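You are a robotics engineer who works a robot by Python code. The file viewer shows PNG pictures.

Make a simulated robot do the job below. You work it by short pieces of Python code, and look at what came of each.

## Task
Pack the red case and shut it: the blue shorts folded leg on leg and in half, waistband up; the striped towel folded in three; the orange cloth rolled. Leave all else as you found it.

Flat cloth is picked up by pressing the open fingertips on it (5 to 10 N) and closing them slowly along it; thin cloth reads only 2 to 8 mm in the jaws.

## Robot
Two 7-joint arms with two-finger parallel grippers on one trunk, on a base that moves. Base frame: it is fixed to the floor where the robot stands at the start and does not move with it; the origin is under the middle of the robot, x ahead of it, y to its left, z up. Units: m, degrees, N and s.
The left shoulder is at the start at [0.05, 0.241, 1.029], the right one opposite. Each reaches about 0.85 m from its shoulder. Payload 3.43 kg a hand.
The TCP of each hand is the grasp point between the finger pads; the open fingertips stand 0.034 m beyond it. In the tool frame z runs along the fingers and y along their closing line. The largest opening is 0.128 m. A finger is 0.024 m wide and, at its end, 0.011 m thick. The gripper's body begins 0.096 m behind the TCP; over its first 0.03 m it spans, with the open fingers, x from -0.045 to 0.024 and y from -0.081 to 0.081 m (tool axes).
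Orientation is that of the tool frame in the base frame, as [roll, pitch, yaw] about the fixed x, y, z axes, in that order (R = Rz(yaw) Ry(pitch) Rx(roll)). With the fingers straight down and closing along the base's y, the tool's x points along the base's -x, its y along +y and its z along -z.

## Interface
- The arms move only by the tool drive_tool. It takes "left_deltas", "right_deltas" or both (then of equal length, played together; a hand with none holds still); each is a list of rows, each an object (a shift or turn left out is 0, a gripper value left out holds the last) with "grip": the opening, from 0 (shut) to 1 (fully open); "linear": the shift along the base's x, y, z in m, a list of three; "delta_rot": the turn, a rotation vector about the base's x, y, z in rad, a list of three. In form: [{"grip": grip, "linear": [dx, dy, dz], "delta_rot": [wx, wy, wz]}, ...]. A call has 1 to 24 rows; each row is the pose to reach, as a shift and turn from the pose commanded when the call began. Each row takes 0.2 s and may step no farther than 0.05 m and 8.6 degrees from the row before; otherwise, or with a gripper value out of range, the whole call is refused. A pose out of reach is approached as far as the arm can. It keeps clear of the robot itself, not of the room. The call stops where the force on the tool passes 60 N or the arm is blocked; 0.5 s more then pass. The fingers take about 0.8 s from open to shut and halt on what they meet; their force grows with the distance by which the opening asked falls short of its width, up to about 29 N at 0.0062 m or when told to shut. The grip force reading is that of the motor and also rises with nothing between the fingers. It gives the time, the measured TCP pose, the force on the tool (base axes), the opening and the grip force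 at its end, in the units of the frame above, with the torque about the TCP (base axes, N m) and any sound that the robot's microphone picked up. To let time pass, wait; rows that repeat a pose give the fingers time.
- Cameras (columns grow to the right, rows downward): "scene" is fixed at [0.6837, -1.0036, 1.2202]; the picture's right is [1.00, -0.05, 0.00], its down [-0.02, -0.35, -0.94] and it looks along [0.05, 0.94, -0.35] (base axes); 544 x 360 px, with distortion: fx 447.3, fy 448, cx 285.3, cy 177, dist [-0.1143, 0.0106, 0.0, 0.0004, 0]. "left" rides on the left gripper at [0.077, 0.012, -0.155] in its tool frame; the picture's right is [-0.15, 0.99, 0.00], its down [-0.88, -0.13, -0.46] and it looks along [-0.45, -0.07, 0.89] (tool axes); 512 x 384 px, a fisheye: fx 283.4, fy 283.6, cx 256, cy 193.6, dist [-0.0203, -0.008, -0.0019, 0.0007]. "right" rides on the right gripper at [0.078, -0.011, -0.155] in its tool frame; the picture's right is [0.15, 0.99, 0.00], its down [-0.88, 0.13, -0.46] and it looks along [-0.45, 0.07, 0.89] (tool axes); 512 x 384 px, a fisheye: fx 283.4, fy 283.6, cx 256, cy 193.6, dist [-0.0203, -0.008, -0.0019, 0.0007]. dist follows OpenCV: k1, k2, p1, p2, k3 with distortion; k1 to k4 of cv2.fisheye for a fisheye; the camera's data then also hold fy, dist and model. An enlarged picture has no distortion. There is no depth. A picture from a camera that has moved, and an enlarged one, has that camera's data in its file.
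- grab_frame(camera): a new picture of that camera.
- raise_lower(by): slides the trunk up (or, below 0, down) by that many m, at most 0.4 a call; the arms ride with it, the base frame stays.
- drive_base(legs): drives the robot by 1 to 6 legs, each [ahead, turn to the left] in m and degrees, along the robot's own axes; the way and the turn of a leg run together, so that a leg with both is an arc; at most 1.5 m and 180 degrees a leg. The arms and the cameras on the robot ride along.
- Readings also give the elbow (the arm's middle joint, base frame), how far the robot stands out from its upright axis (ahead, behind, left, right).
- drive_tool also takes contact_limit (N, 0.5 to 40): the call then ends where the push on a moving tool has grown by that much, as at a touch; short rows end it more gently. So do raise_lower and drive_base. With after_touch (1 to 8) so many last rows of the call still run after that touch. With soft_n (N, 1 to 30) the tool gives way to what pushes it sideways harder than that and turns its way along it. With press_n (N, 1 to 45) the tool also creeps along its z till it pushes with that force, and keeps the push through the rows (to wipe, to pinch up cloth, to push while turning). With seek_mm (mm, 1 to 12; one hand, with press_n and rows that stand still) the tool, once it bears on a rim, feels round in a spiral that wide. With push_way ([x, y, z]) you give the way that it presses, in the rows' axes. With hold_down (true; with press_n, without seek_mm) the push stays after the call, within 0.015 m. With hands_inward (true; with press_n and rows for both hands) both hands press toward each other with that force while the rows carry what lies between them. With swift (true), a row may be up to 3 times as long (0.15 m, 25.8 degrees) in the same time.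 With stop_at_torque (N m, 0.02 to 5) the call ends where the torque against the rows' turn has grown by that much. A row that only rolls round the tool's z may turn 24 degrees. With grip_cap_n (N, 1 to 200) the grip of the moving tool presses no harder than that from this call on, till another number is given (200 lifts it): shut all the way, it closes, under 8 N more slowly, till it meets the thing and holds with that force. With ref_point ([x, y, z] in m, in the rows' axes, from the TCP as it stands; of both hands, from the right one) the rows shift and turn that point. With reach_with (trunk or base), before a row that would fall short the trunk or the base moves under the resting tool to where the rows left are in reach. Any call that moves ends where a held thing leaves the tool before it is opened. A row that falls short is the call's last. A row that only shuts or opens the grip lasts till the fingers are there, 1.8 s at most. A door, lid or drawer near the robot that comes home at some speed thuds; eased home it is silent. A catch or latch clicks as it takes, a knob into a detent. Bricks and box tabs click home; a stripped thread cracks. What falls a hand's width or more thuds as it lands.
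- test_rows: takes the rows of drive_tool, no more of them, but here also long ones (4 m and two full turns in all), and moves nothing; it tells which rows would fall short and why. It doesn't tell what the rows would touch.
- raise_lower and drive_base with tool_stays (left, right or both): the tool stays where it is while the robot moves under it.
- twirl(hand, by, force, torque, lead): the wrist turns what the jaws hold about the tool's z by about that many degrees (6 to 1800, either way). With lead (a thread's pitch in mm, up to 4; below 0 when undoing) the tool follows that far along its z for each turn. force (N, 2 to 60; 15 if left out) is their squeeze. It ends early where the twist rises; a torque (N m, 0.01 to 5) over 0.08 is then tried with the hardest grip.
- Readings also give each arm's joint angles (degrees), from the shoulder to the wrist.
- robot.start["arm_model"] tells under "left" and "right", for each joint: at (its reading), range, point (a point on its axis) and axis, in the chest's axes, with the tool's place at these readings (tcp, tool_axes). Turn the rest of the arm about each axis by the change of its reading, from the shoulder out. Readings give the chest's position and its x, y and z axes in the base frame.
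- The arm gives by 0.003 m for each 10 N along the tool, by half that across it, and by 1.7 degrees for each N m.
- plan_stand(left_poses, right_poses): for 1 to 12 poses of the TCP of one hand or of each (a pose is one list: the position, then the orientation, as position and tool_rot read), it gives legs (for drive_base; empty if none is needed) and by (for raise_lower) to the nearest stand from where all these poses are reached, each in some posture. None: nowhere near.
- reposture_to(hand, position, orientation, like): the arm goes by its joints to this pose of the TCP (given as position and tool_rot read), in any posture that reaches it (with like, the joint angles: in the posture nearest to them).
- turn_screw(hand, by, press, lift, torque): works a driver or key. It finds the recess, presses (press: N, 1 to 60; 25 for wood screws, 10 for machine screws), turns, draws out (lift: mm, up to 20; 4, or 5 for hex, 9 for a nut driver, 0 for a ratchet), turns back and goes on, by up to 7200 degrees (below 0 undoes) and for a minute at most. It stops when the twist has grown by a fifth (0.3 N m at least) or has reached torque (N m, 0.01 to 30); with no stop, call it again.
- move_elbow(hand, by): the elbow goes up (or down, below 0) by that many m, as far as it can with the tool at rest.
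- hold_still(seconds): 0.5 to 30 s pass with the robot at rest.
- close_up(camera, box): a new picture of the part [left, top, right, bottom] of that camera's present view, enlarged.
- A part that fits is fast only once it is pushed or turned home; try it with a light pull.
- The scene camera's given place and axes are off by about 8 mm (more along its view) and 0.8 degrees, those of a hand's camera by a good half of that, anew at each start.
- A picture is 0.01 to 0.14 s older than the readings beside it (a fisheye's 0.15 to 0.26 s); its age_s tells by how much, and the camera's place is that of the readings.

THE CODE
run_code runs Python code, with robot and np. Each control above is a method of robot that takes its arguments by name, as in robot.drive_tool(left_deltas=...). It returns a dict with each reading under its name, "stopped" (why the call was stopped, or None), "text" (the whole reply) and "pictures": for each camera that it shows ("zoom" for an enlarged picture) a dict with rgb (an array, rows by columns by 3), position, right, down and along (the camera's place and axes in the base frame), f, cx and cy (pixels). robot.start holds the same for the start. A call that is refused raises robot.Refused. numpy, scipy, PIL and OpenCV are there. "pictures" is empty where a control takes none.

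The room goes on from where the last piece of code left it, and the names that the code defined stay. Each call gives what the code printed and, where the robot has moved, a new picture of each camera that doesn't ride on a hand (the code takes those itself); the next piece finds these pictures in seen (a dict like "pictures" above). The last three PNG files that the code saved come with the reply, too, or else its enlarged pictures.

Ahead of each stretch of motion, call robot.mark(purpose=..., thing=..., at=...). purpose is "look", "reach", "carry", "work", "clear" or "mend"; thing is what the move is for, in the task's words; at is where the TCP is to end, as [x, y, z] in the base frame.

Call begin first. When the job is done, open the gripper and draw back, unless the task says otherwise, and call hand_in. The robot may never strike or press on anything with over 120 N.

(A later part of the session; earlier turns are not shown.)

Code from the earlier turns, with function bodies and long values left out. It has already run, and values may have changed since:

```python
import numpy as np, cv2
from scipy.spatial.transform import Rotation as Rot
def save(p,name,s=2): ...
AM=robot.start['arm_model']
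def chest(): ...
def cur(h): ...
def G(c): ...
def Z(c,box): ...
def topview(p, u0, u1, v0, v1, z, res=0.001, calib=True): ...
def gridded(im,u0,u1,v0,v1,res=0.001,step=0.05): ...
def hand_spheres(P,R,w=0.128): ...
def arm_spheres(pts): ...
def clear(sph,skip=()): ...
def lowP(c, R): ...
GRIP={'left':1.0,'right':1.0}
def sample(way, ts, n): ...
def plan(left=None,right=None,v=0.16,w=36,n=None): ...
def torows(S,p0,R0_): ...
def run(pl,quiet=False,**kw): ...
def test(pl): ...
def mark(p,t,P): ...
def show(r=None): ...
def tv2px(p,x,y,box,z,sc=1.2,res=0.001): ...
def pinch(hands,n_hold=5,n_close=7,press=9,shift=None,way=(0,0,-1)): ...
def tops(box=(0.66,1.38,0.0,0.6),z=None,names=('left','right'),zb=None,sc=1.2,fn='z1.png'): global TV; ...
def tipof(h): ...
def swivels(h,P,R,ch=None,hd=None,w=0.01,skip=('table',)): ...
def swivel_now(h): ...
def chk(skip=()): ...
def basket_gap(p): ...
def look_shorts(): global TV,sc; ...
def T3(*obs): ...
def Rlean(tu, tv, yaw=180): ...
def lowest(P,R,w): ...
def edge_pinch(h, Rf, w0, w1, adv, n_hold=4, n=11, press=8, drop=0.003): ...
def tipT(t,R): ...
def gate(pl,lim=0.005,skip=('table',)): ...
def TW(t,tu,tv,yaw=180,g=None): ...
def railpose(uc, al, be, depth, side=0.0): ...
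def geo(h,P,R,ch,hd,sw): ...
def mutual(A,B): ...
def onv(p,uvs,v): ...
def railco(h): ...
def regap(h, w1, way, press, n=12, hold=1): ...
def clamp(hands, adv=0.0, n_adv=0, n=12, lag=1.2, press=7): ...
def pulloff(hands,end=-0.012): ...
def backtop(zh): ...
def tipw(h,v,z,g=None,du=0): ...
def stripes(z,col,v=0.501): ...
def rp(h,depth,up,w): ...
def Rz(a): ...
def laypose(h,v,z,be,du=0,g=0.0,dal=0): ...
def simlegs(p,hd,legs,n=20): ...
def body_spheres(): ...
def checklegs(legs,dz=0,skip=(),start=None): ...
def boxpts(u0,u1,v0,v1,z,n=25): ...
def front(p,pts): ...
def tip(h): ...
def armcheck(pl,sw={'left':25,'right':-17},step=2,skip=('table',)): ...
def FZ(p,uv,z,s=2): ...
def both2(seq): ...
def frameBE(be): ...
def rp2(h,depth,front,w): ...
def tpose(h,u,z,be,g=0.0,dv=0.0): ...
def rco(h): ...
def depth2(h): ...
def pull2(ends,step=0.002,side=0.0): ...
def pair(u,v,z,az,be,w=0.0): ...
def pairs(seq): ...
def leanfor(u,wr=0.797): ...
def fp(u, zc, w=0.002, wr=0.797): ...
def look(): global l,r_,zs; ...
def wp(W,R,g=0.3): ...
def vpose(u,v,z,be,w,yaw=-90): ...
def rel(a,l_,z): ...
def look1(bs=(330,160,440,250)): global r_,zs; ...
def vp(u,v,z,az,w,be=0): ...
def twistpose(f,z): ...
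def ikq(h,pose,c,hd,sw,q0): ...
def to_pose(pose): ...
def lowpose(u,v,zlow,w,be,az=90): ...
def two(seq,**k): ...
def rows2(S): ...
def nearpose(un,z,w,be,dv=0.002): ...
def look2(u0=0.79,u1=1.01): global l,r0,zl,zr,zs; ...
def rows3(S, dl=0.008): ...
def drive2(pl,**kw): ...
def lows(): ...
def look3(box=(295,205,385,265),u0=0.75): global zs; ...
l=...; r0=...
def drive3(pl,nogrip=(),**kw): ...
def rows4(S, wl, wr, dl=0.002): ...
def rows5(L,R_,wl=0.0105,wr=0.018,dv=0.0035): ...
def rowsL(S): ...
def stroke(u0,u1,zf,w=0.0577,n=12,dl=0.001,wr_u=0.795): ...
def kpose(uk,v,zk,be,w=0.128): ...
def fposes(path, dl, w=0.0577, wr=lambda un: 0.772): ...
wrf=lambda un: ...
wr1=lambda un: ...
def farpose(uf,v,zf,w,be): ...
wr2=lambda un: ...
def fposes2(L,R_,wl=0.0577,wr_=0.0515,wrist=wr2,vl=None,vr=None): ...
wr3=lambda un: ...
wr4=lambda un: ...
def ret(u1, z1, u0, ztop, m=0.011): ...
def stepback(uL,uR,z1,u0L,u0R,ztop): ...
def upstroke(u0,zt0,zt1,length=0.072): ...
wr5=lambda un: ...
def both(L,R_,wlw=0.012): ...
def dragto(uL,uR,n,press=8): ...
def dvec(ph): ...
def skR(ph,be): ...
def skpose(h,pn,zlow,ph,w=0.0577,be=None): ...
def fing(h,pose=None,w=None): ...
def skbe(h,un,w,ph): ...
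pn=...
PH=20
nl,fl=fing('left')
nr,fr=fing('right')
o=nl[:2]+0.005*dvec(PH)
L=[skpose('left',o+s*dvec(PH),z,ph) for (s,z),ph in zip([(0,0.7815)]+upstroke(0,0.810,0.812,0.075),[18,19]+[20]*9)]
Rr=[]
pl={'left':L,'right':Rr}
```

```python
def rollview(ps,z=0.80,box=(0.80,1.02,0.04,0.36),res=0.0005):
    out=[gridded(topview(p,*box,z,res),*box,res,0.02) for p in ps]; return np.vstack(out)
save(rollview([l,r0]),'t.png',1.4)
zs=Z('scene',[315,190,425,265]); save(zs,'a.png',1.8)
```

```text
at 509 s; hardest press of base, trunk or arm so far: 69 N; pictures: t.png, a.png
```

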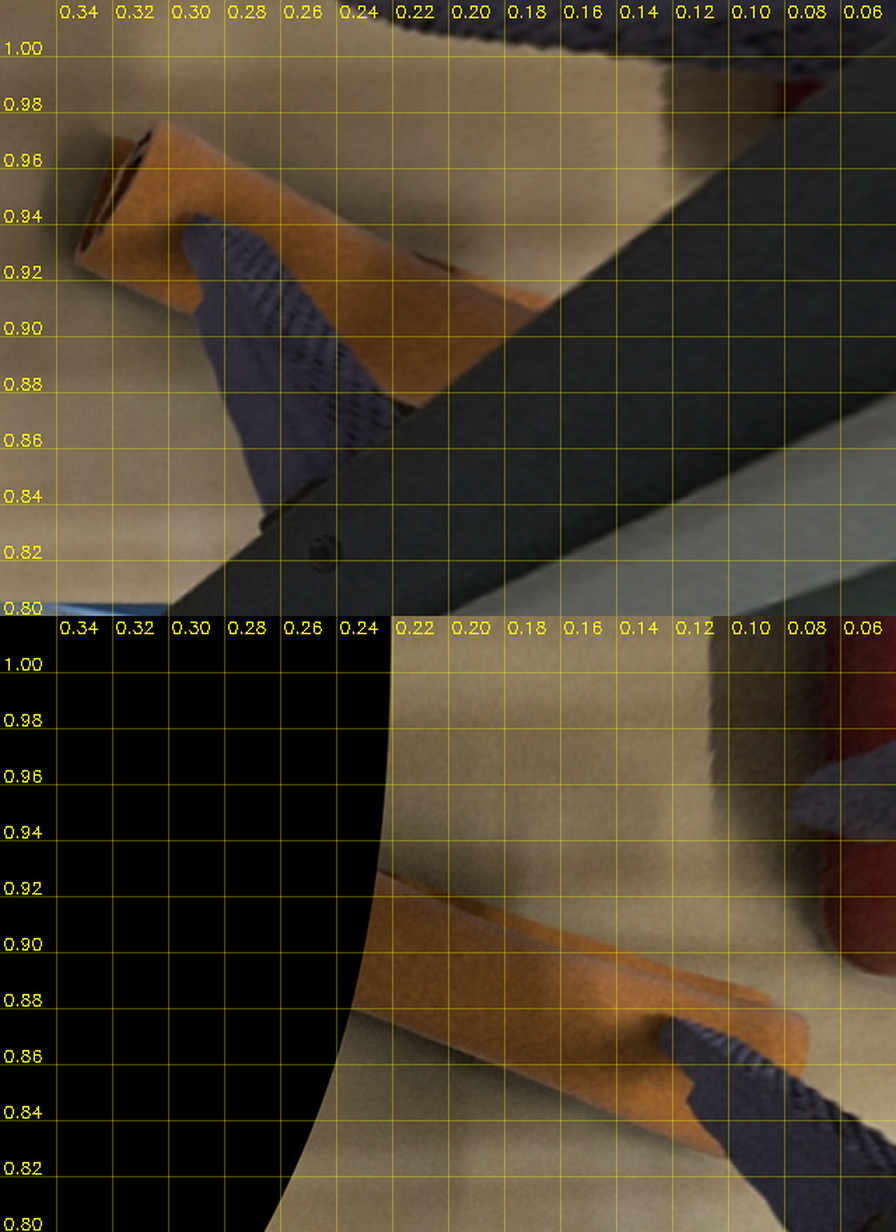

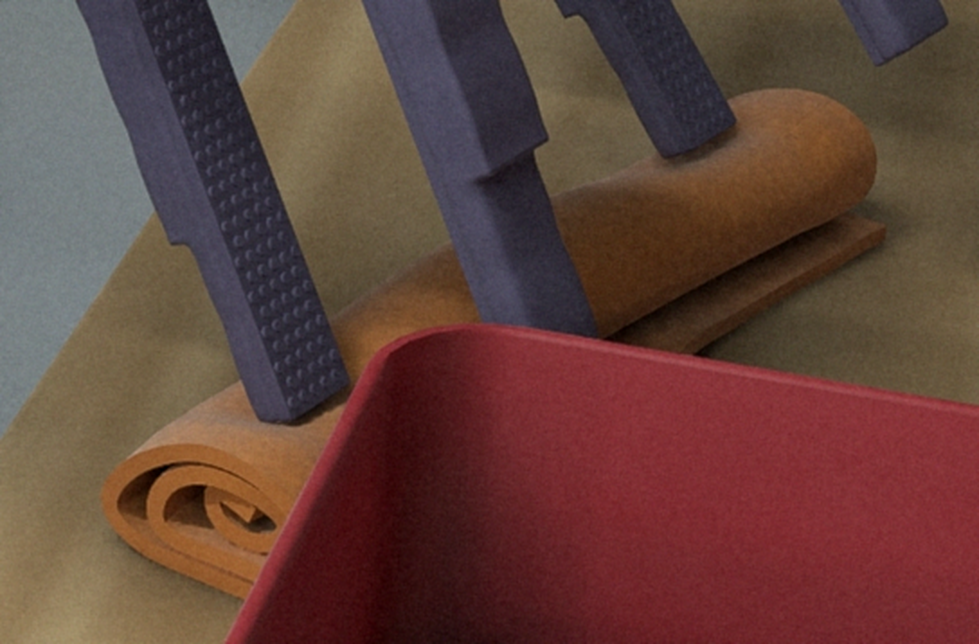

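```python
def hR(ph,be,sl):
    # roll frame turned by -ph; tips lean toward +axis by sl, then about the roll's axis by be toward d
    return Rz(-ph)@Rot.from_euler('y',-be,degrees=True).as_matrix()@Rot.from_euler('x',sl,degrees=True).as_matrix()@Rz(90)@Rlean(0,0,180)
def fpose(pt,which,ph,be,sl,w):
    # which: -1 near finger's inner tip centre at pt, +1 far finger's, 0 the middle between the tips
    R=hR(ph,be,sl); y=R[:,1]*np.sign(R[:2,1]@dvec(ph))
    return (np.array(pt,float)-which*w/2*y-0.034*R[:,2],R,w/0.128)
PH=22; D=np.r_[dvec(PH),0]; AX=np.array([-D[1],D[0],0]); C0=np.array([0.8895,0.197,0.0])
c,hd=chest(); nr,fr=fing('right'); print(nr,fr,np.degrees(np.arcsin(cur('right')[1][:,2]@np.r_[dvec(20),0])))
for sl in(0,6,12):
  for rs in(10,20,30):
    A=fpose(C0+[0,0,0.812]-0.005*D,1,PH,18,sl,0.0577); B=fpose(nr+[0,0,0.002],-1,20,24,rs,0.058)
    A2=fpose(C0+[0,0,0.797]+0.015*D,0,PH,22,sl,0.03)
    print(sl,rs,'mut',round(mutual(hand_spheres(*A[:2],0.058),hand_spheres(*B[:2],0.058)),3),round(mutual(hand_spheres(*A2[:2],0.03),hand_spheres(*B[:2],0.058)),3),'dL',round(geo('left',*A[:2],c,hd,20)[0],3),round(geo('left',*A2[:2],c,hd,20)[0],3),'dR',round(geo('right',*B[:2],c,hd,10)[0],3),clear(hand_spheres(*B[:2],0.058),('table',))[0])
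print()
for hd2 in(-55,-65,-75,-85):
  for sl in(6,12):
    out=[]
    for be in(0,-20,-35):
        A=fpose([1.045,0.018,0.825],0,90,be,sl,0.02); g=geo('left',*A[:2],c,hd2,20); out.append(np.round(g[:3],3))
    print(hd2,sl,out)
print(AM['left']['range'])
```

```text
[0.873  0.114  0.8137] [0.9213 0.0962 0.8414] 28.29992212045503
0 10 mut -0.005 -0.016 dL 0.573 0.602 dR 0.575 (0.021, 'cleft', 'finger')
0 20 mut 0.02 0.017 dL 0.573 0.602 dR 0.545 (0.016, 'cleft', 'finger')
0 30 mut 0.052 0.053 dL 0.573 0.602 dR 0.523 (0.01, 'cleft', 'finger')
6 10 mut -0.01 -0.033 dL 0.566 0.596 dR 0.575 (0.021, 'cleft', 'finger')
6 20 mut 0.01 -0.006 dL 0.566 0.596 dR 0.545 (0.016, 'cleft', 'finger')
6 30 mut 0.037 0.028 dL 0.566 0.596 dR 0.523 (0.01, 'cleft', 'finger')
12 10 mut -0.015 -0.039 dL 0.562 0.592 dR 0.575 (0.021, 'cleft', 'finger')
12 20 mut -0.003 -0.027 dL 0.562 0.592 dR 0.545 (0.016, 'cleft', 'finger')
12 30 mut 0.023 0.005 dL 0.562 0.592 dR 0.523 (0.01, 'cleft', 'finger')

-55 6 [array([ 0.613, 41.98 , 86.268]), array([ 0.64 , 33.968, 91.942]), array([ 0.665, 28.934, 97.158])]
-55 12 [array([ 0.586, 56.459, 75.654]), array([ 0.613, 33.165, 86.264]), array([ 0.639, 28.03 , 91.814])]
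-65 6 [array([ 0.592, 68.189, 81.692]), array([ 0.613, 47.07 , 90.862]), array([ 0.636, 41.686, 95.508])]
-65 12 [array([ 0.564, 73.763, 73.946]), array([ 0.586, 61.39 , 85.984]), array([ 0.609, 45.425, 91.395])]
-75 6 [array([ 0.58 , 81.168, 80.415]), array([ 0.596, 72.39 , 89.757]), array([ 0.614, 55.071, 93.494])]
-75 12 [array([ 0.552, 79.261, 72.914]), array([ 0.568, 78.12 , 84.856]), array([ 0.587, 69.409, 92.489])]
-85 6 [array([ 0.579, 75.7  , 80.157]), array([ 0.588, 83.989, 88.383]), array([ 0.602, 78.272, 93.794])]
-85 12 [array([ 0.551, 69.172, 72.409]), array([ 0.56 , 79.363, 83.339]), array([ 0.575, 85.197, 91.231])]
[[-66.0, 170.0], [-23.0, 147.0], [-147.0, 147.0], [2.0, 144.0], [-164.0, 164.0], [-115.0, 115.0], [-172.0, 172.0]]
at 509 s; hardest press of base, trunk or arm so far: 69 N; pictures: none, as the robot has not moved
```

```python
def setlow(pose,z):
    P,R,g=pose; return (P+[0,0,z-lowest(P,R,g*0.128)[2]],R,g)
SL=9; W=0.0577
nl,fl=fing('left'); print(nl,fl)
Rr=[]
for f in [0.12,0.33,0.56,0.78,0.93,1.0]:
    Rr.append(setlow(fpose(nr-0.003*f*D+0.002*f*AX,-1,20,28.3-5*f,30*f,0.0585),0.8094-0.003*f))
Rr+=[Rr[-1]]*3
hov=fpose(C0+[0,0,0.836]-0.012*D,1,PH,17,SL,W); nh=fing('left',hov)[0]; print('hover near',nh)
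be0=np.degrees(np.arcsin(cur('left')[1][:,2]@np.r_[dvec(20),0]))
L=[]
for fa,fd,z,fb in[(0,0,0.8155,0),(0,0,0.8205,0.0),(0.01,0.02,0.831,0.04),(0.08,0.14,0.838,0.16),(0.25,0.36,0.839,0.36),(0.48,0.6,0.836,0.58),(0.72,0.8,0.831,0.78),(0.92,0.95,0.824,0.93),(1,1,nh[2],1)]:
    dd=nh-nl; p=nl+(dd@AX)*fa*AX+(dd@D)*fd*D; p[2]=z
    L.append(fpose(p,-1,20+2*fb,be0+(17-be0)*fb,SL*fb,W))
pl={'left':L,'right':Rr}
for a,b in zip(L,Rr): print([x.round(3) for x in fing('left',a)],round(mutual(hand_spheres(a[0],a[1],0.058),hand_spheres(b[0],b[1],0.058)),3),round(geo('left',*a[:2],c,hd,20)[0],3),clear(hand_spheres(*b[:2],0.058),('table',))[0],round(mutual(arm_spheres(geo('left',*a[:2],c,hd,20)[3])+hand_spheres(a[0],a[1],0.058),arm_spheres(geo('right',*b[:2],c,hd,10)[3])),3))
print(gate(pl)); armcheck(pl,{'left':20,'right':10})
```

```text
[0.9349 0.2869 0.8154] [0.9773 0.2714 0.8514]
hover near [0.8272 0.2222 0.8191]
[array([0.935, 0.287, 0.816]), array([0.977, 0.271, 0.851])] 0.05 0.586 (0.027, 'cleft', 'finger') 0.111
[array([0.935, 0.287, 0.821]), array([0.977, 0.271, 0.856])] 0.072 0.586 (0.023, 'cleft', 'finger') 0.14
[array([0.933, 0.287, 0.831]), array([0.976, 0.271, 0.866])] 0.095 0.587 (0.02, 'cleft', 'finger') 0.169
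[array([0.922, 0.283, 0.838]), array([0.966, 0.267, 0.871])] 0.109 0.584 (0.017, 'cleft', 'finger') 0.186
[array([0.9  , 0.274, 0.839]), array([0.947, 0.256, 0.869])] 0.104 0.576 (0.013, 'cleft', 'finger') 0.182
[array([0.875, 0.259, 0.836]), array([0.923, 0.241, 0.861])] 0.082 0.568 (0.011, 'cleft', 'finger') 0.161
[array([0.852, 0.243, 0.831]), array([0.902, 0.223, 0.852])] 0.052 0.563 (0.011, 'cleft', 'finger') 0.132
[array([0.834, 0.228, 0.824]), array([0.885, 0.208, 0.842])] 0.028 0.56 (0.011, 'cleft', 'finger') 0.109
[array([0.827, 0.222, 0.819]), array([0.878, 0.201, 0.836])] 0.019 0.561 (0.011, 'cleft', 'finger') 0.098
True
   left d 0.561 0.587 q2min 4.0 q6max 69.0 {'rail': (0.054, 'upper', 4)}
   right d 0.525 0.586 q2min -8.0 q6max 74.0 {}
at 509 s; hardest press of base, trunk or arm so far: 69 N; pictures: scene
```

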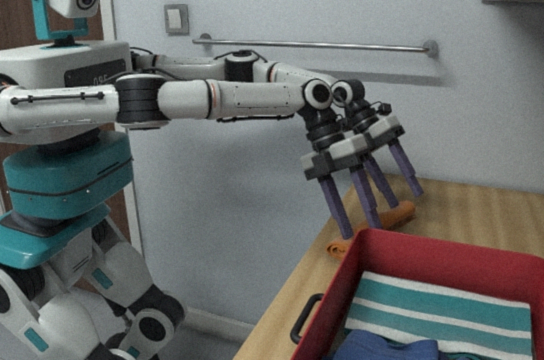

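```python
SL=5
hov=fpose(C0+[0,0,0.834]-0.012*D,1,PH,17,SL,W); nh=fing('left',hov)[0]
L=[]
for fa,fd,z,fb in[(0,0,0.8155,0),(0,0,0.8205,0.0),(0.01,0.02,0.831,0.04),(0.08,0.14,0.838,0.16),(0.25,0.36,0.839,0.36),(0.48,0.6,0.836,0.58),(0.72,0.8,0.831,0.78),(0.92,0.95,0.823,0.93),(1,1,nh[2],1)]:
    dd=nh-nl; p=nl+(dd@AX)*fa*AX+(dd@D)*fd*D; p[2]=z
    L.append(fpose(p,-1,20+2*fb,be0+(17-be0)*fb,SL*fb,W))
pl={'left':L,'right':Rr}
print([round(mutual(hand_spheres(a[0],a[1],0.058),hand_spheres(b[0],b[1],0.058)),3) for a,b in zip(L,Rr)])
if gate(pl):
    mark('reach','orange cloth',L[-1][0])
    r=drive3(pl,nogrip=('left','right'))
    l=G('left'); r0=G('right'); save(rollview([l,r0]),'t.png',1.4)
    zl=Z('left',[116,0,416,300]); zr=Z('right',[96,0,396,300]); save(np.hstack([zl['rgb'],zr['rgb']]),'h.png',1.3)
    zs=Z('scene',[305,190,415,265]); save(zs,'a.png',1.8)
```

```text
[np.float64(0.05), np.float64(0.072), np.float64(0.095), np.float64(0.111), np.float64(0.108), np.float64(0.09), np.float64(0.062), np.float64(0.039), np.float64(0.031)]
NOTE: None ["left joints allow a turn about the tool's z of: [270.0, -70.0]", "right joints allow a turn about the tool's z of: [190.0, -160.0]", 'hardest press of base, trunk or arm so far: 69 N']
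t 511.5 chest [0.194 0.058 1.071] hd 7.3
  l [0.8424 0.2132 0.8577] z [ 0.3  -0.03 -0.95] x [0.35 0.93 0.09] F [-1.5  2.7  1.3] w 0.0577 gf 0.0 elb [0.513 0.371 1.114] q [  99    9 -108   53  -82   67  105]
  r [0.8801 0.0954 0.8539] z [ 0.49  0.35 -0.8 ] x [0.11 0.88 0.46] F [0.8 2.6 3. ] w 0.0581 gf 0.1 elb [ 0.581 -0.224  1.073] q [  91   20  -97   69 -103   50  -14]
{'left': array([0.8151, 0.2148, 0.8132]), 'right': array([0.8625, 0.1086, 0.8063])}
at 512 s; hardest press of base, trunk or arm so far: 69 N; pictures: scene, t.png, h.png, a.png
```

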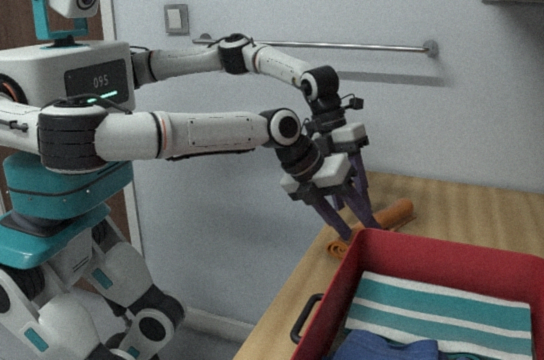

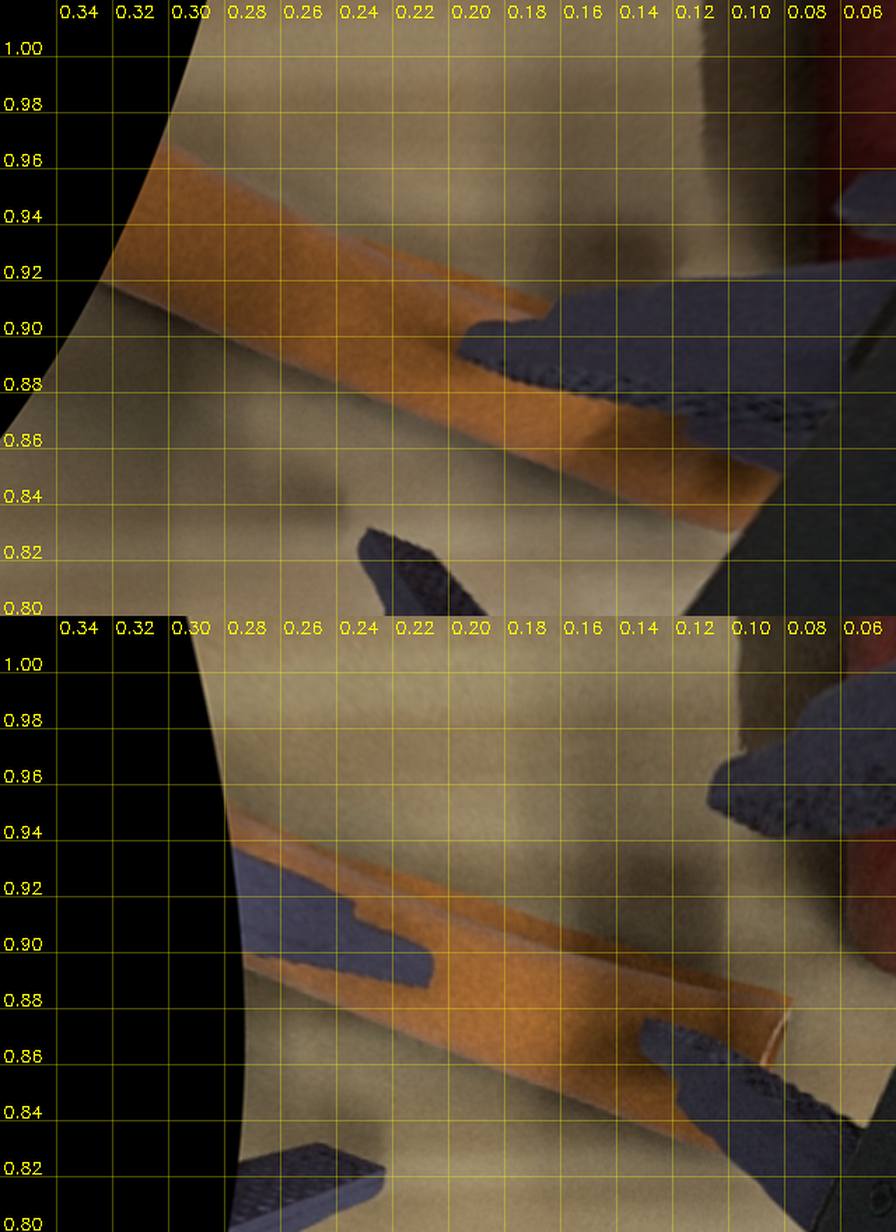

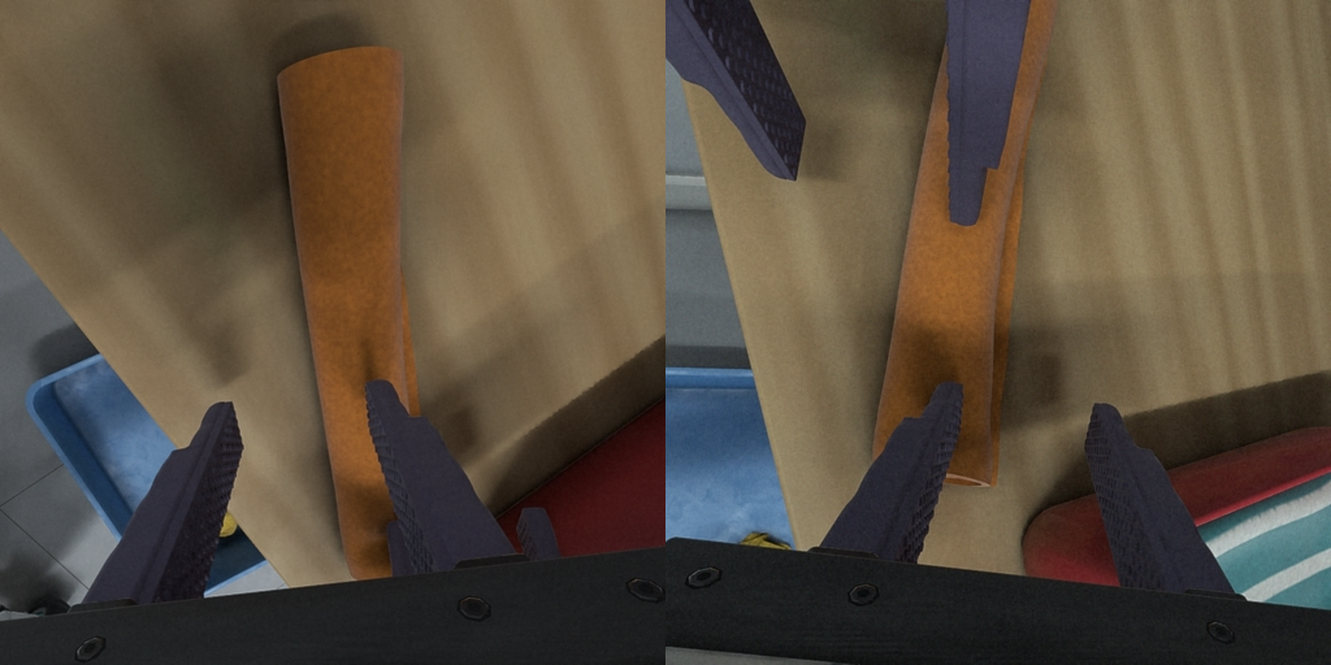

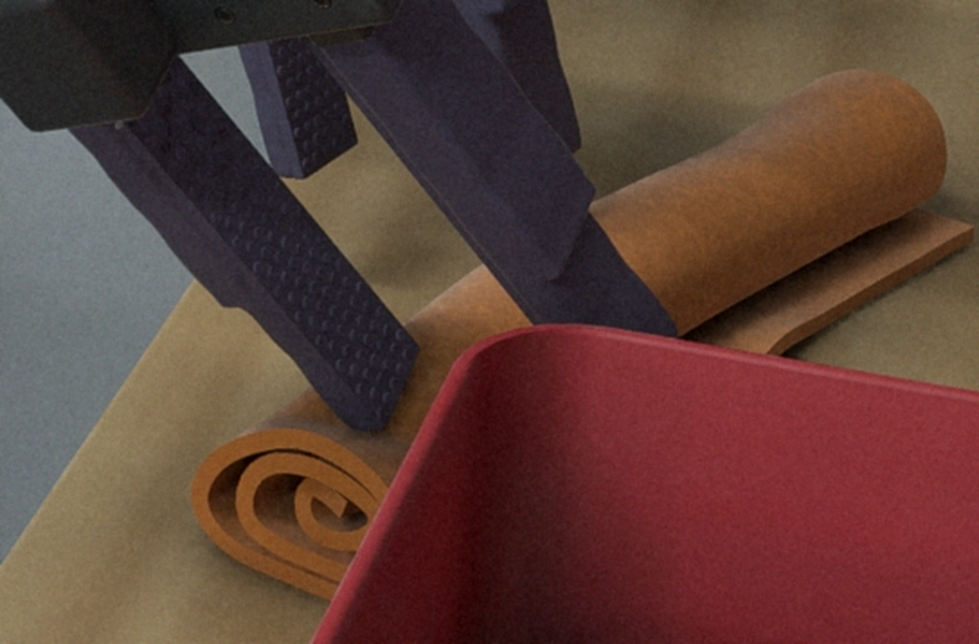

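```python
nl,fl=fing('left'); Cn=np.array([fl[0],fl[1],0])
L=[]
for s,z,be,sl in[(0,0.826,17,5),(0.0005,0.818,17,5),(0.002,0.8135,17,5),(0.007,0.8125,17.3,5.3),(0.014,0.812,17.8,5.8),(0.022,0.812,18.5,6.5),(0.030,0.8115,19.3,7.2),(0.038,0.811,20,8),(0.045,0.8095,20.8,8.5),(0.051,0.8075,21.5,9),(0.055,0.8065,22,9)]:
    L.append(fpose(Cn+s*D+[0,0,z],1,PH,be,sl,W))
p0,R0=cur('right'); g=GRIP['right']
Rrest=Rz(-35)@hR(0,12,8); wr_=np.array([0.60,-0.17,1.10]); Prest=wr_+0.236*Rrest[:,2]
from scipy.spatial.transform import Slerp
sl_=Slerp([0,1],Rot.from_matrix([R0,Rrest]))
print('rest',Prest,np.degrees(Rot.from_matrix(Rrest@R0.T).magnitude()))
Rr=[(p0,R0,g)]*3
for f,dz in[(0,0.012),(0.02,0.036),(0.10,0.058),(0.26,0.066),(0.46,0.06),(0.66,0.045),(0.86,0.025),(1,0.012)]:
    Rr.append((p0+(Prest-p0)*f+[0,0,dz]+np.array([0,0.03,0])*np.sin(np.pi*min(f*1.4,1)),sl_(f).as_matrix(),g))
for a,b,b0 in zip(L,Rr,[Rr[0]]+Rr): print([x.round(3) for x in fing('left',a)],lowest(*a[:2],W)[2].round(4),round(mutual(hand_spheres(a[0],a[1],0.058),hand_spheres(b[0],b[1],0.058)),3),round(geo('left',*a[:2],c,hd,20)[0],3),clear(hand_spheres(*b[:2],0.058),())[0],np.linalg.norm(b[0]-b0[0]).round(3))
pl={'left':L,'right':Rr}
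armcheck(pl,{'left':20,'right':10})
```

```text
rest [ 0.6586 -0.171   0.8714] 32.107864585567896
[array([0.827, 0.223, 0.809]), array([0.878, 0.202, 0.826])] 0.8055 0.033 0.564 (0.01, 'cleft', 'finger') 0.0
[array([0.828, 0.223, 0.801]), array([0.879, 0.202, 0.818])] 0.7975 0.035 0.565 (0.01, 'cleft', 'finger') 0.0
[array([0.829, 0.222, 0.797]), array([0.88 , 0.201, 0.813])] 0.793 0.037 0.566 (0.01, 'cleft', 'finger') 0.0
[array([0.834, 0.22 , 0.795]), array([0.885, 0.199, 0.812])] 0.7916 0.043 0.57 (0.014, 'cleft', 'finger') 0.012
[array([0.84 , 0.217, 0.794]), array([0.891, 0.197, 0.812])] 0.7905 0.041 0.574 (0.024, 'cleft', 'finger') 0.025
[array([0.848, 0.214, 0.794]), array([0.899, 0.194, 0.812])] 0.7895 0.043 0.578 (0.025, 'cleft', 'finger') 0.031
[array([0.856, 0.211, 0.792]), array([0.906, 0.191, 0.812])] 0.788 0.061 0.582 (0.044, 'cleft', 'finger') 0.046
[array([0.863, 0.208, 0.791]), array([0.914, 0.188, 0.811])] 0.7866 0.103 0.587 (0.08, 'cfront', 'finger') 0.07
[array([0.87 , 0.205, 0.789]), array([0.92 , 0.185, 0.81 ])] 0.7842 0.167 0.59 (0.109, 'table', 'finger') 0.086
[array([0.876, 0.203, 0.786]), array([0.926, 0.183, 0.808])] 0.7813 0.22 0.593 (0.109, 'table', 'finger') 0.077
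[array([0.88 , 0.201, 0.785]), array([0.929, 0.181, 0.806])] 0.7798 0.256 0.595 (0.12, 'table', 'finger') 0.05
   left d 0.564 0.595 q2min -6.0 q6max 67.0 {}
   right d 0.329 0.526 q2min 17.0 q6max 78.0 {}
at 512 s; hardest press of base, trunk or arm so far: 69 N; pictures: none, as the robot has not moved
```

```python
L=[]
for s,z,be,sl in[(0,0.826,17,5),(0.0005,0.818,17,5),(0.002,0.8135,17,5),(0.007,0.8125,17.3,5.3),(0.014,0.812,17.8,5.8),(0.022,0.812,18.5,6.5),(0.030,0.8115,19.3,7.2),(0.038,0.811,20,8),(0.045,0.810,20.5,8.5),(0.051,0.809,21,9),(0.055,0.8085,21.3,9)]:
    L.append(fpose(Cn+s*D+[0,0,z],1,PH,be,sl,W))
Rrest=hR(20,12,18); Prest=np.array([0.755,-0.035,0.935]); sl_=Slerp([0,1],Rot.from_matrix([R0,Rrest]))
Rr=[(p0,R0,g)]*3
for f,dz in[(0,0.012),(0.03,0.034),(0.15,0.048),(0.34,0.046),(0.56,0.034),(0.77,0.019),(0.93,0.006),(1,0.0)]:
    Rr.append((p0+(Prest-p0)*f+[0,0,dz]+np.array([0,0.015,0])*np.sin(np.pi*min(f*1.4,1)),sl_(f).as_matrix(),g))
for a,b,b0 in zip(L,Rr,[Rr[0]]+Rr): print(lowest(*a[:2],W)[2].round(4),round(mutual(hand_spheres(a[0],a[1],0.058),hand_spheres(b[0],b[1],0.058)),3),clear(hand_spheres(*b[:2],0.058),())[0],np.linalg.norm(b[0]-b0[0]).round(3))
pl={'left':L,'right':Rr}
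armcheck(pl,{'left':20,'right':10})
if gate(pl):
    mark('work','orange cloth',L[-1][0])
    r=drive3(pl,nogrip=('left','right'))
    l=G('left'); r0=G('right'); save(rollview([l,r0]),'t.png',1.4)
    zl=Z('left',[116,0,416,300]); zr=Z('right',[106,0,406,300]); save(np.hstack([zl['rgb'],zr['rgb']]),'h.png',1.3)
    zs=Z('scene',[315,190,425,265]); save(zs,'a.png',1.8)
```

```text
0.8055 0.033 (0.01, 'cleft', 'finger') 0.0
0.7975 0.035 (0.01, 'cleft', 'finger') 0.0
0.793 0.037 (0.01, 'cleft', 'finger') 0.0
0.7916 0.043 (0.014, 'cleft', 'finger') 0.012
0.7905 0.041 (0.025, 'cleft', 'finger') 0.025
0.7895 0.043 (0.028, 'cleft', 'finger') 0.029
0.788 0.057 (0.037, 'cleft', 'finger') 0.033
0.7866 0.085 (0.059, 'cfront', 'finger') 0.044
0.785 0.117 (0.081, 'cfront', 'finger') 0.045
0.7833 0.134 (0.098, 'cfront', 'finger') 0.029
0.7825 0.143 (0.106, 'cfront', 'finger') 0.013
   left d 0.564 0.598 q2min -7.0 q6max 67.0 {}
   right d 0.43 0.526 q2min 17.0 q6max 71.0 {}
NOTE: None ["left joints allow a turn about the tool's z of: [270.0, -70.0]", "right joints allow a turn about the tool's z of: [180.0, -160.0]", 'hardest press of base, trunk or arm so far: 69 N']
t 514.2 chest [0.194 0.059 1.071] hd 7.3
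  l [0.8917 0.1913 0.8298] z [ 0.39  0.01 -0.92] x [0.32 0.94 0.15] F [-1.8  3.6  1.2] w 0.0577 gf 0.1 elb [0.523 0.304 1.078] q [  93   -4 -108   31  -85   63  100]
  r [ 0.755  -0.0347  0.9353] z [ 0.29  0.23 -0.93] x [0.26 0.92 0.31] F [0.7 1.9 2.7] w 0.0585 gf 0.0 elb [ 0.528 -0.343  1.131] q [105  44 -95  98 -88  74  -9]
{'left': array([0.8686, 0.1937, 0.783 ]), 'right': array([ 0.7266, -0.0253,  0.892 ])}
at 514 s; hardest press of base, trunk or arm so far: 69 N; pictures: scene, t.png, h.png, a.png
```

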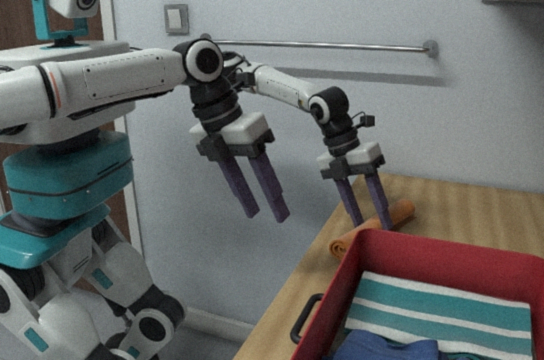

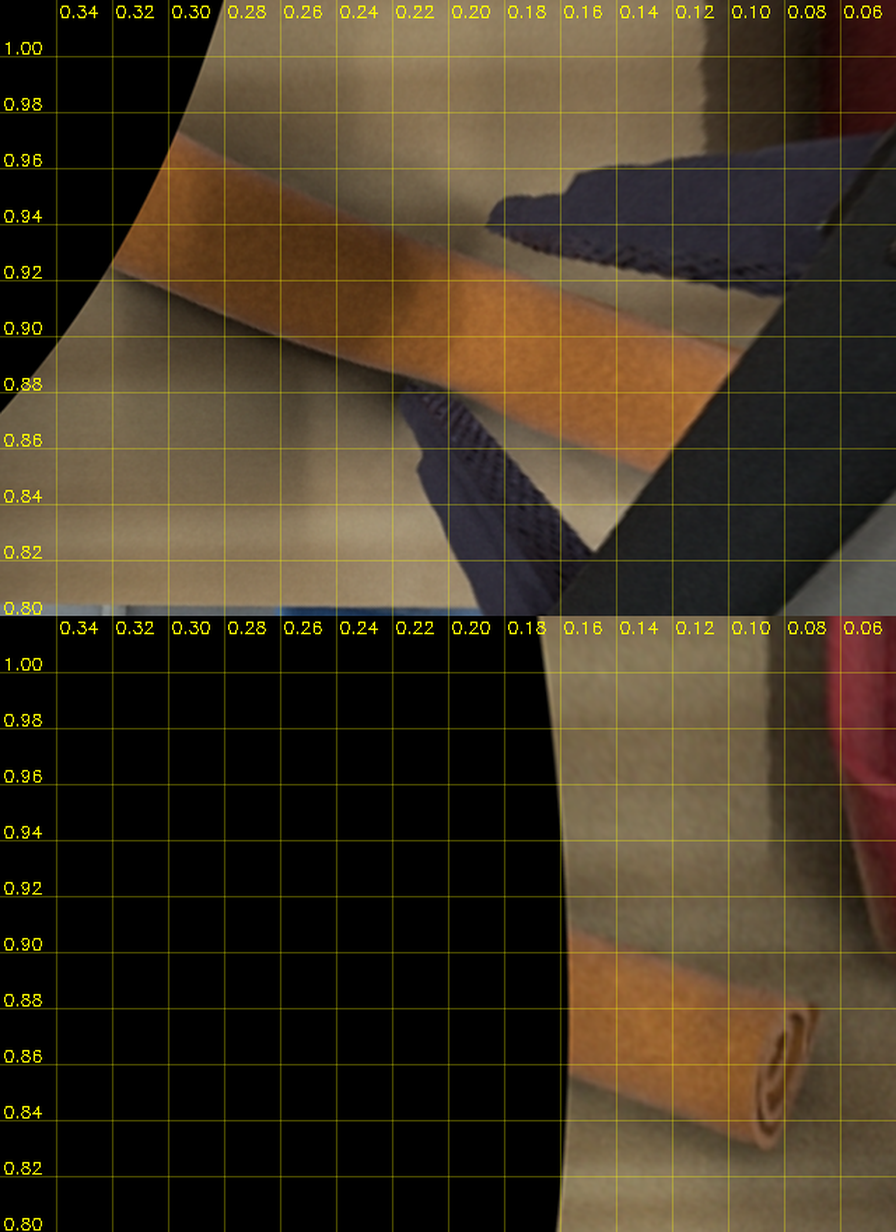

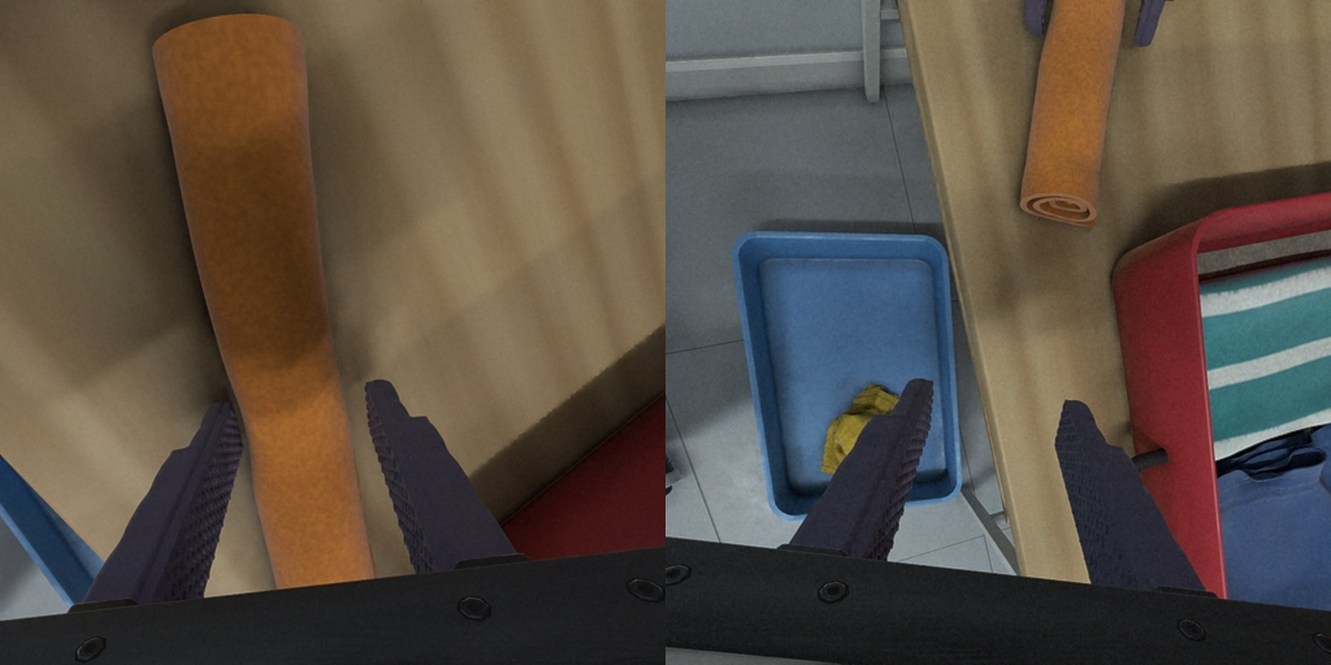

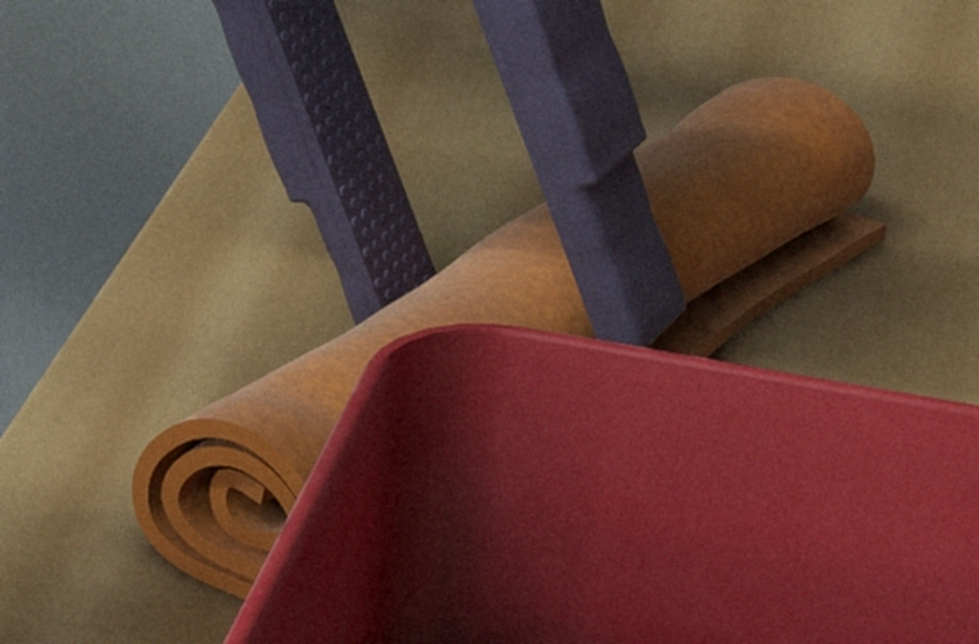

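```python
p0,R0=cur('left')
L=[(p0+f*(-0.002*D+np.array([0,0,-0.003])),R0,gw/0.128) for f,gw in[(0.1,0.05),(0.35,0.042),(0.6,0.034),(0.85,0.026),(1,0.016),(1,0.0)]]
mark('reach','orange cloth',L[-1][0])
r=drive3({'left':L},grip_cap_n=7)
def look4(box=(315,190,425,265)):
    global l,r0,zl,zr,zs
    l=G('left'); r0=G('right')
    zl=Z('left',[116,0,416,300]); zr=Z('right',[256,0,406,150]); save(np.hstack([zl['rgb'],zr['rgb']]),'h.png',1.3)
    zs=Z('scene',list(box)); save(zs,'a.png',1.8)
look4()
```

```text
NOTE: None ["left joints allow a turn about the tool's z of: [270.0, -70.0]", 'hardest press of base, trunk or arm so far: 69 N']
t 518.4 chest [0.194 0.058 1.071] hd 7.3
  l [0.8893 0.1921 0.8265] z [ 0.39  0.01 -0.92] x [0.32 0.94 0.15] F [-1.7  2.8  2. ] w 0.0183 gf 5.4 elb [0.523 0.308 1.078] q [  93   -3 -109   33  -85   62  100]
  r [ 0.7553 -0.0348  0.9351] z [ 0.29  0.23 -0.93] x [0.26 0.92 0.3 ] F [1.5 2.8 3.1] w 0.0585 gf 0.1 elb [ 0.529 -0.343  1.131] q [105  44 -95  98 -88  74  -9]
{'left': array([0.8831, 0.1876, 0.7869]), 'right': array([ 0.7268, -0.0254,  0.8919])}
at 518 s; hardest press of base, trunk or arm so far: 69 N; pictures: scene, h.png, a.png
```

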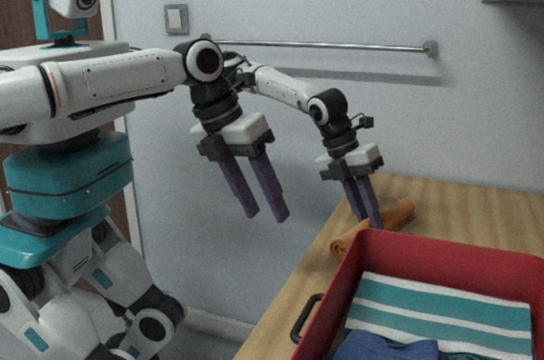

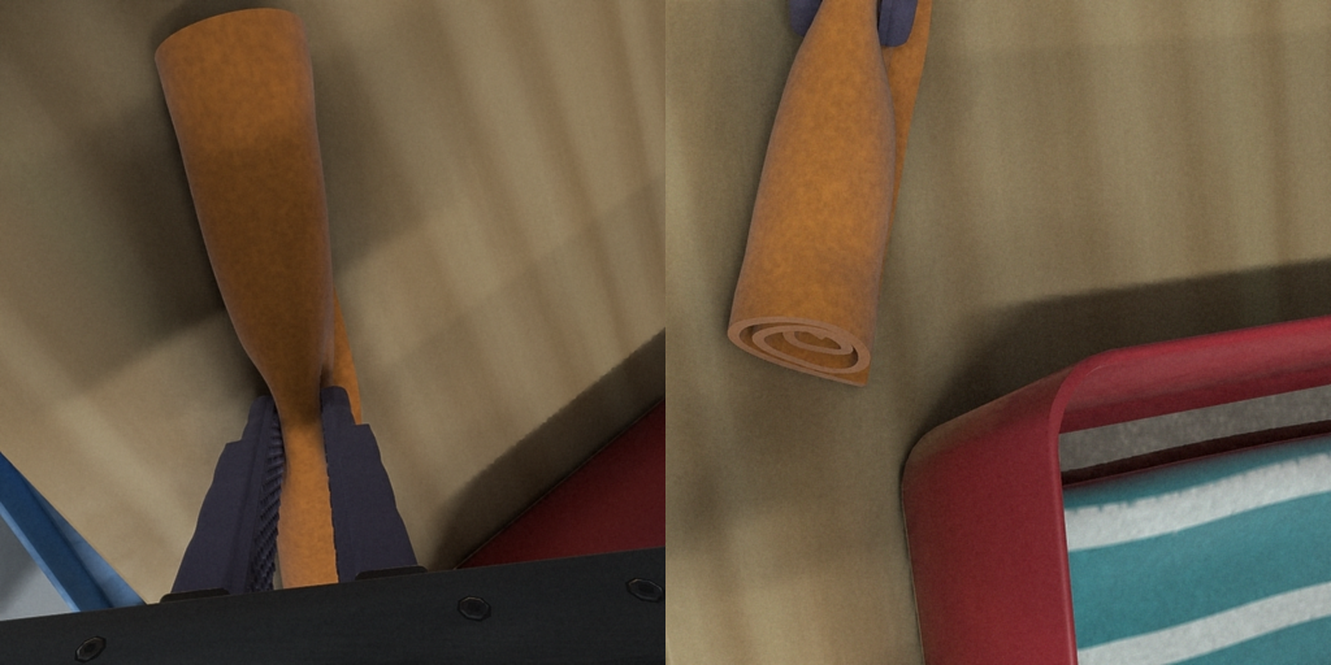

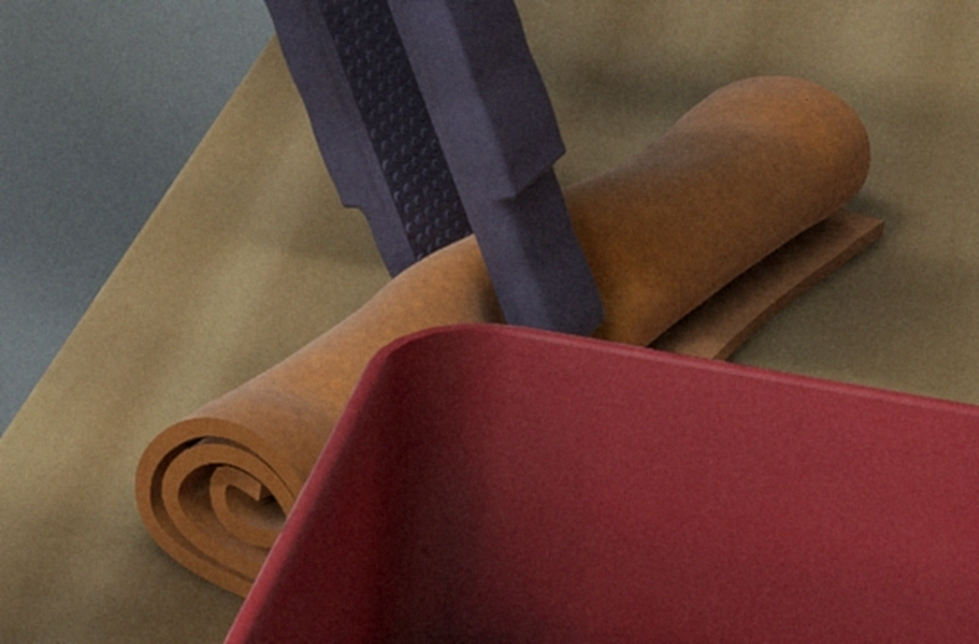

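```python
p0,R0=cur('left'); GRIP['left']=0.0
L=[(p0+np.array([-0.012*f,-0.03*f*f,0.125*f]),Rz(-8*f*f)@R0,0.0) for f in[0.03,0.1,0.21,0.36,0.54,0.72,0.87,0.96,1.0]]
pl={'left':L}; armcheck(pl,{'left':20})
print(mutual(hand_spheres(*L[-1][:2],0.02),hand_spheres(*cur('right'),0.058)))
if gate(pl):
    mark('carry','orange cloth',L[-1][0]); r=drive3(pl)
    l=G('left'); r0=G('right'); save(np.hstack([l['rgb'],r0['rgb']]),'h.png',1.5)
    zs=Z('scene',[305,150,435,250]); save(zs,'a.png',1.8)
```

```text
left d 0.591 0.596 q2min -7.0 q6max 73.0 {}
0.11840135515135738
NOTE: None ["left joints allow a turn about the tool's z of: [260.0, -80.0]", 'hardest press of base, trunk or arm so far: 69 N']
t 520.6 chest [0.194 0.059 1.071] hd 7.3
  l [0.8775 0.1621 0.9512] z [ 0.39 -0.05 -0.92] x [0.45 0.88 0.15] F [-0.4  2.8  1.6] w 0.0183 gf 4.3 elb [0.516 0.302 1.14 ] q [ 104   -4 -102   33  -80   73   92]
  r [ 0.7554 -0.0346  0.935 ] z [ 0.29  0.23 -0.93] x [0.26 0.92 0.3 ] F [0.1 3.  2.8] w 0.0585 gf 0.1 elb [ 0.529 -0.343  1.131] q [105  44 -95  98 -88  74  -9]
{'left': array([0.8709, 0.1585, 0.9116]), 'right': array([ 0.727 , -0.0253,  0.8918])}
at 522 s; hardest press of base, trunk or arm so far: 69 N; pictures: scene, h.png, a.png
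```

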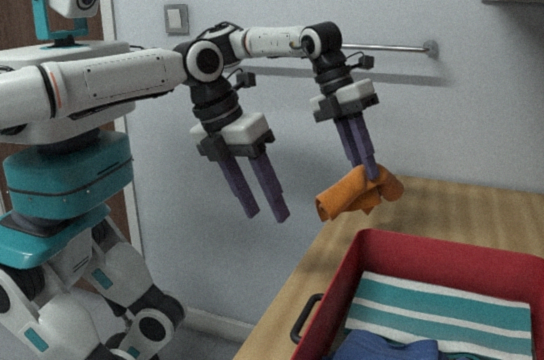

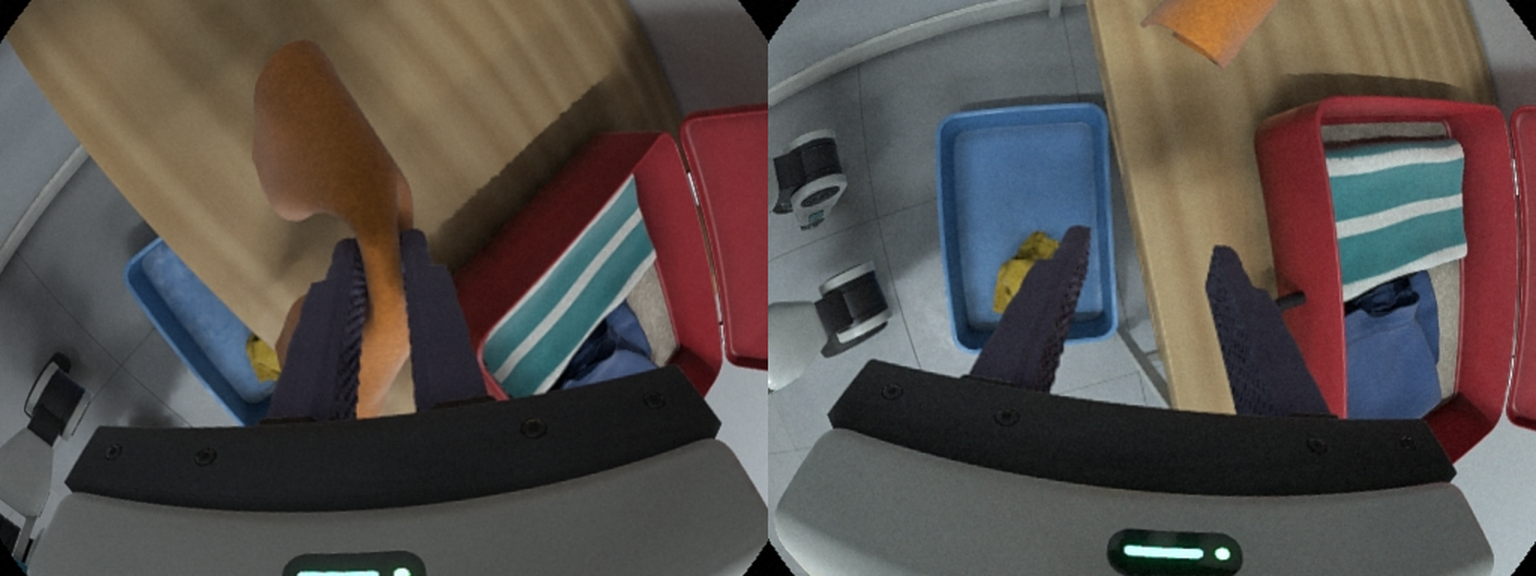

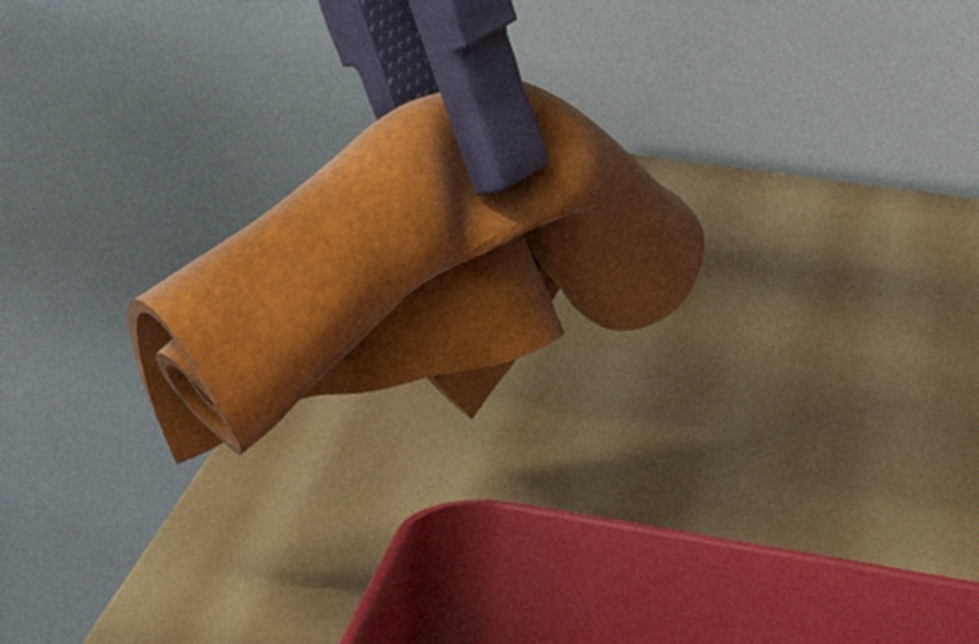

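```python
print('flap corner',T3((zs,[178/1.8,462/1.8]),(r0,[(1142-768)/1.5,25/1.5])))
print('roll end low',T3((zs,[240/1.8,453/1.8]),(r0,[(1222-768)/1.5,66/1.5])))
print(fing('left'))
zs2=Z('scene',[305,150,435,250]); print(np.abs(zs2['rgb'].astype(float)-zs['rgb']).mean())
zr=Z('right',[340,50,512,300]); zl=Z('left',[300,60,512,272]); zc=Z('scene',[330,220,544,360])
save(zc,'a.png',2); save(zr,'h.png',1.8)
box=(0.88,1.24,-0.36,0.10); save(np.vstack([gridded(topview(p,*box,0.805,0.0006),*box,0.0006,0.04) for p in(r0,l)]),'t.png',1.2)
```

```text
flap corner (array([0.8094, 0.1238, 0.8275]), [0.0005, 0.0005])
roll end low (array([0.8429, 0.076 , 0.8602]), [0.0013, 0.0013])
(array([0.8835, 0.1649, 0.9166]), array([0.8982, 0.1563, 0.9233]))
3.0534474613867895
at 522 s; hardest press of base, trunk or arm so far: 69 N; pictures: a.png, h.png, t.png
```

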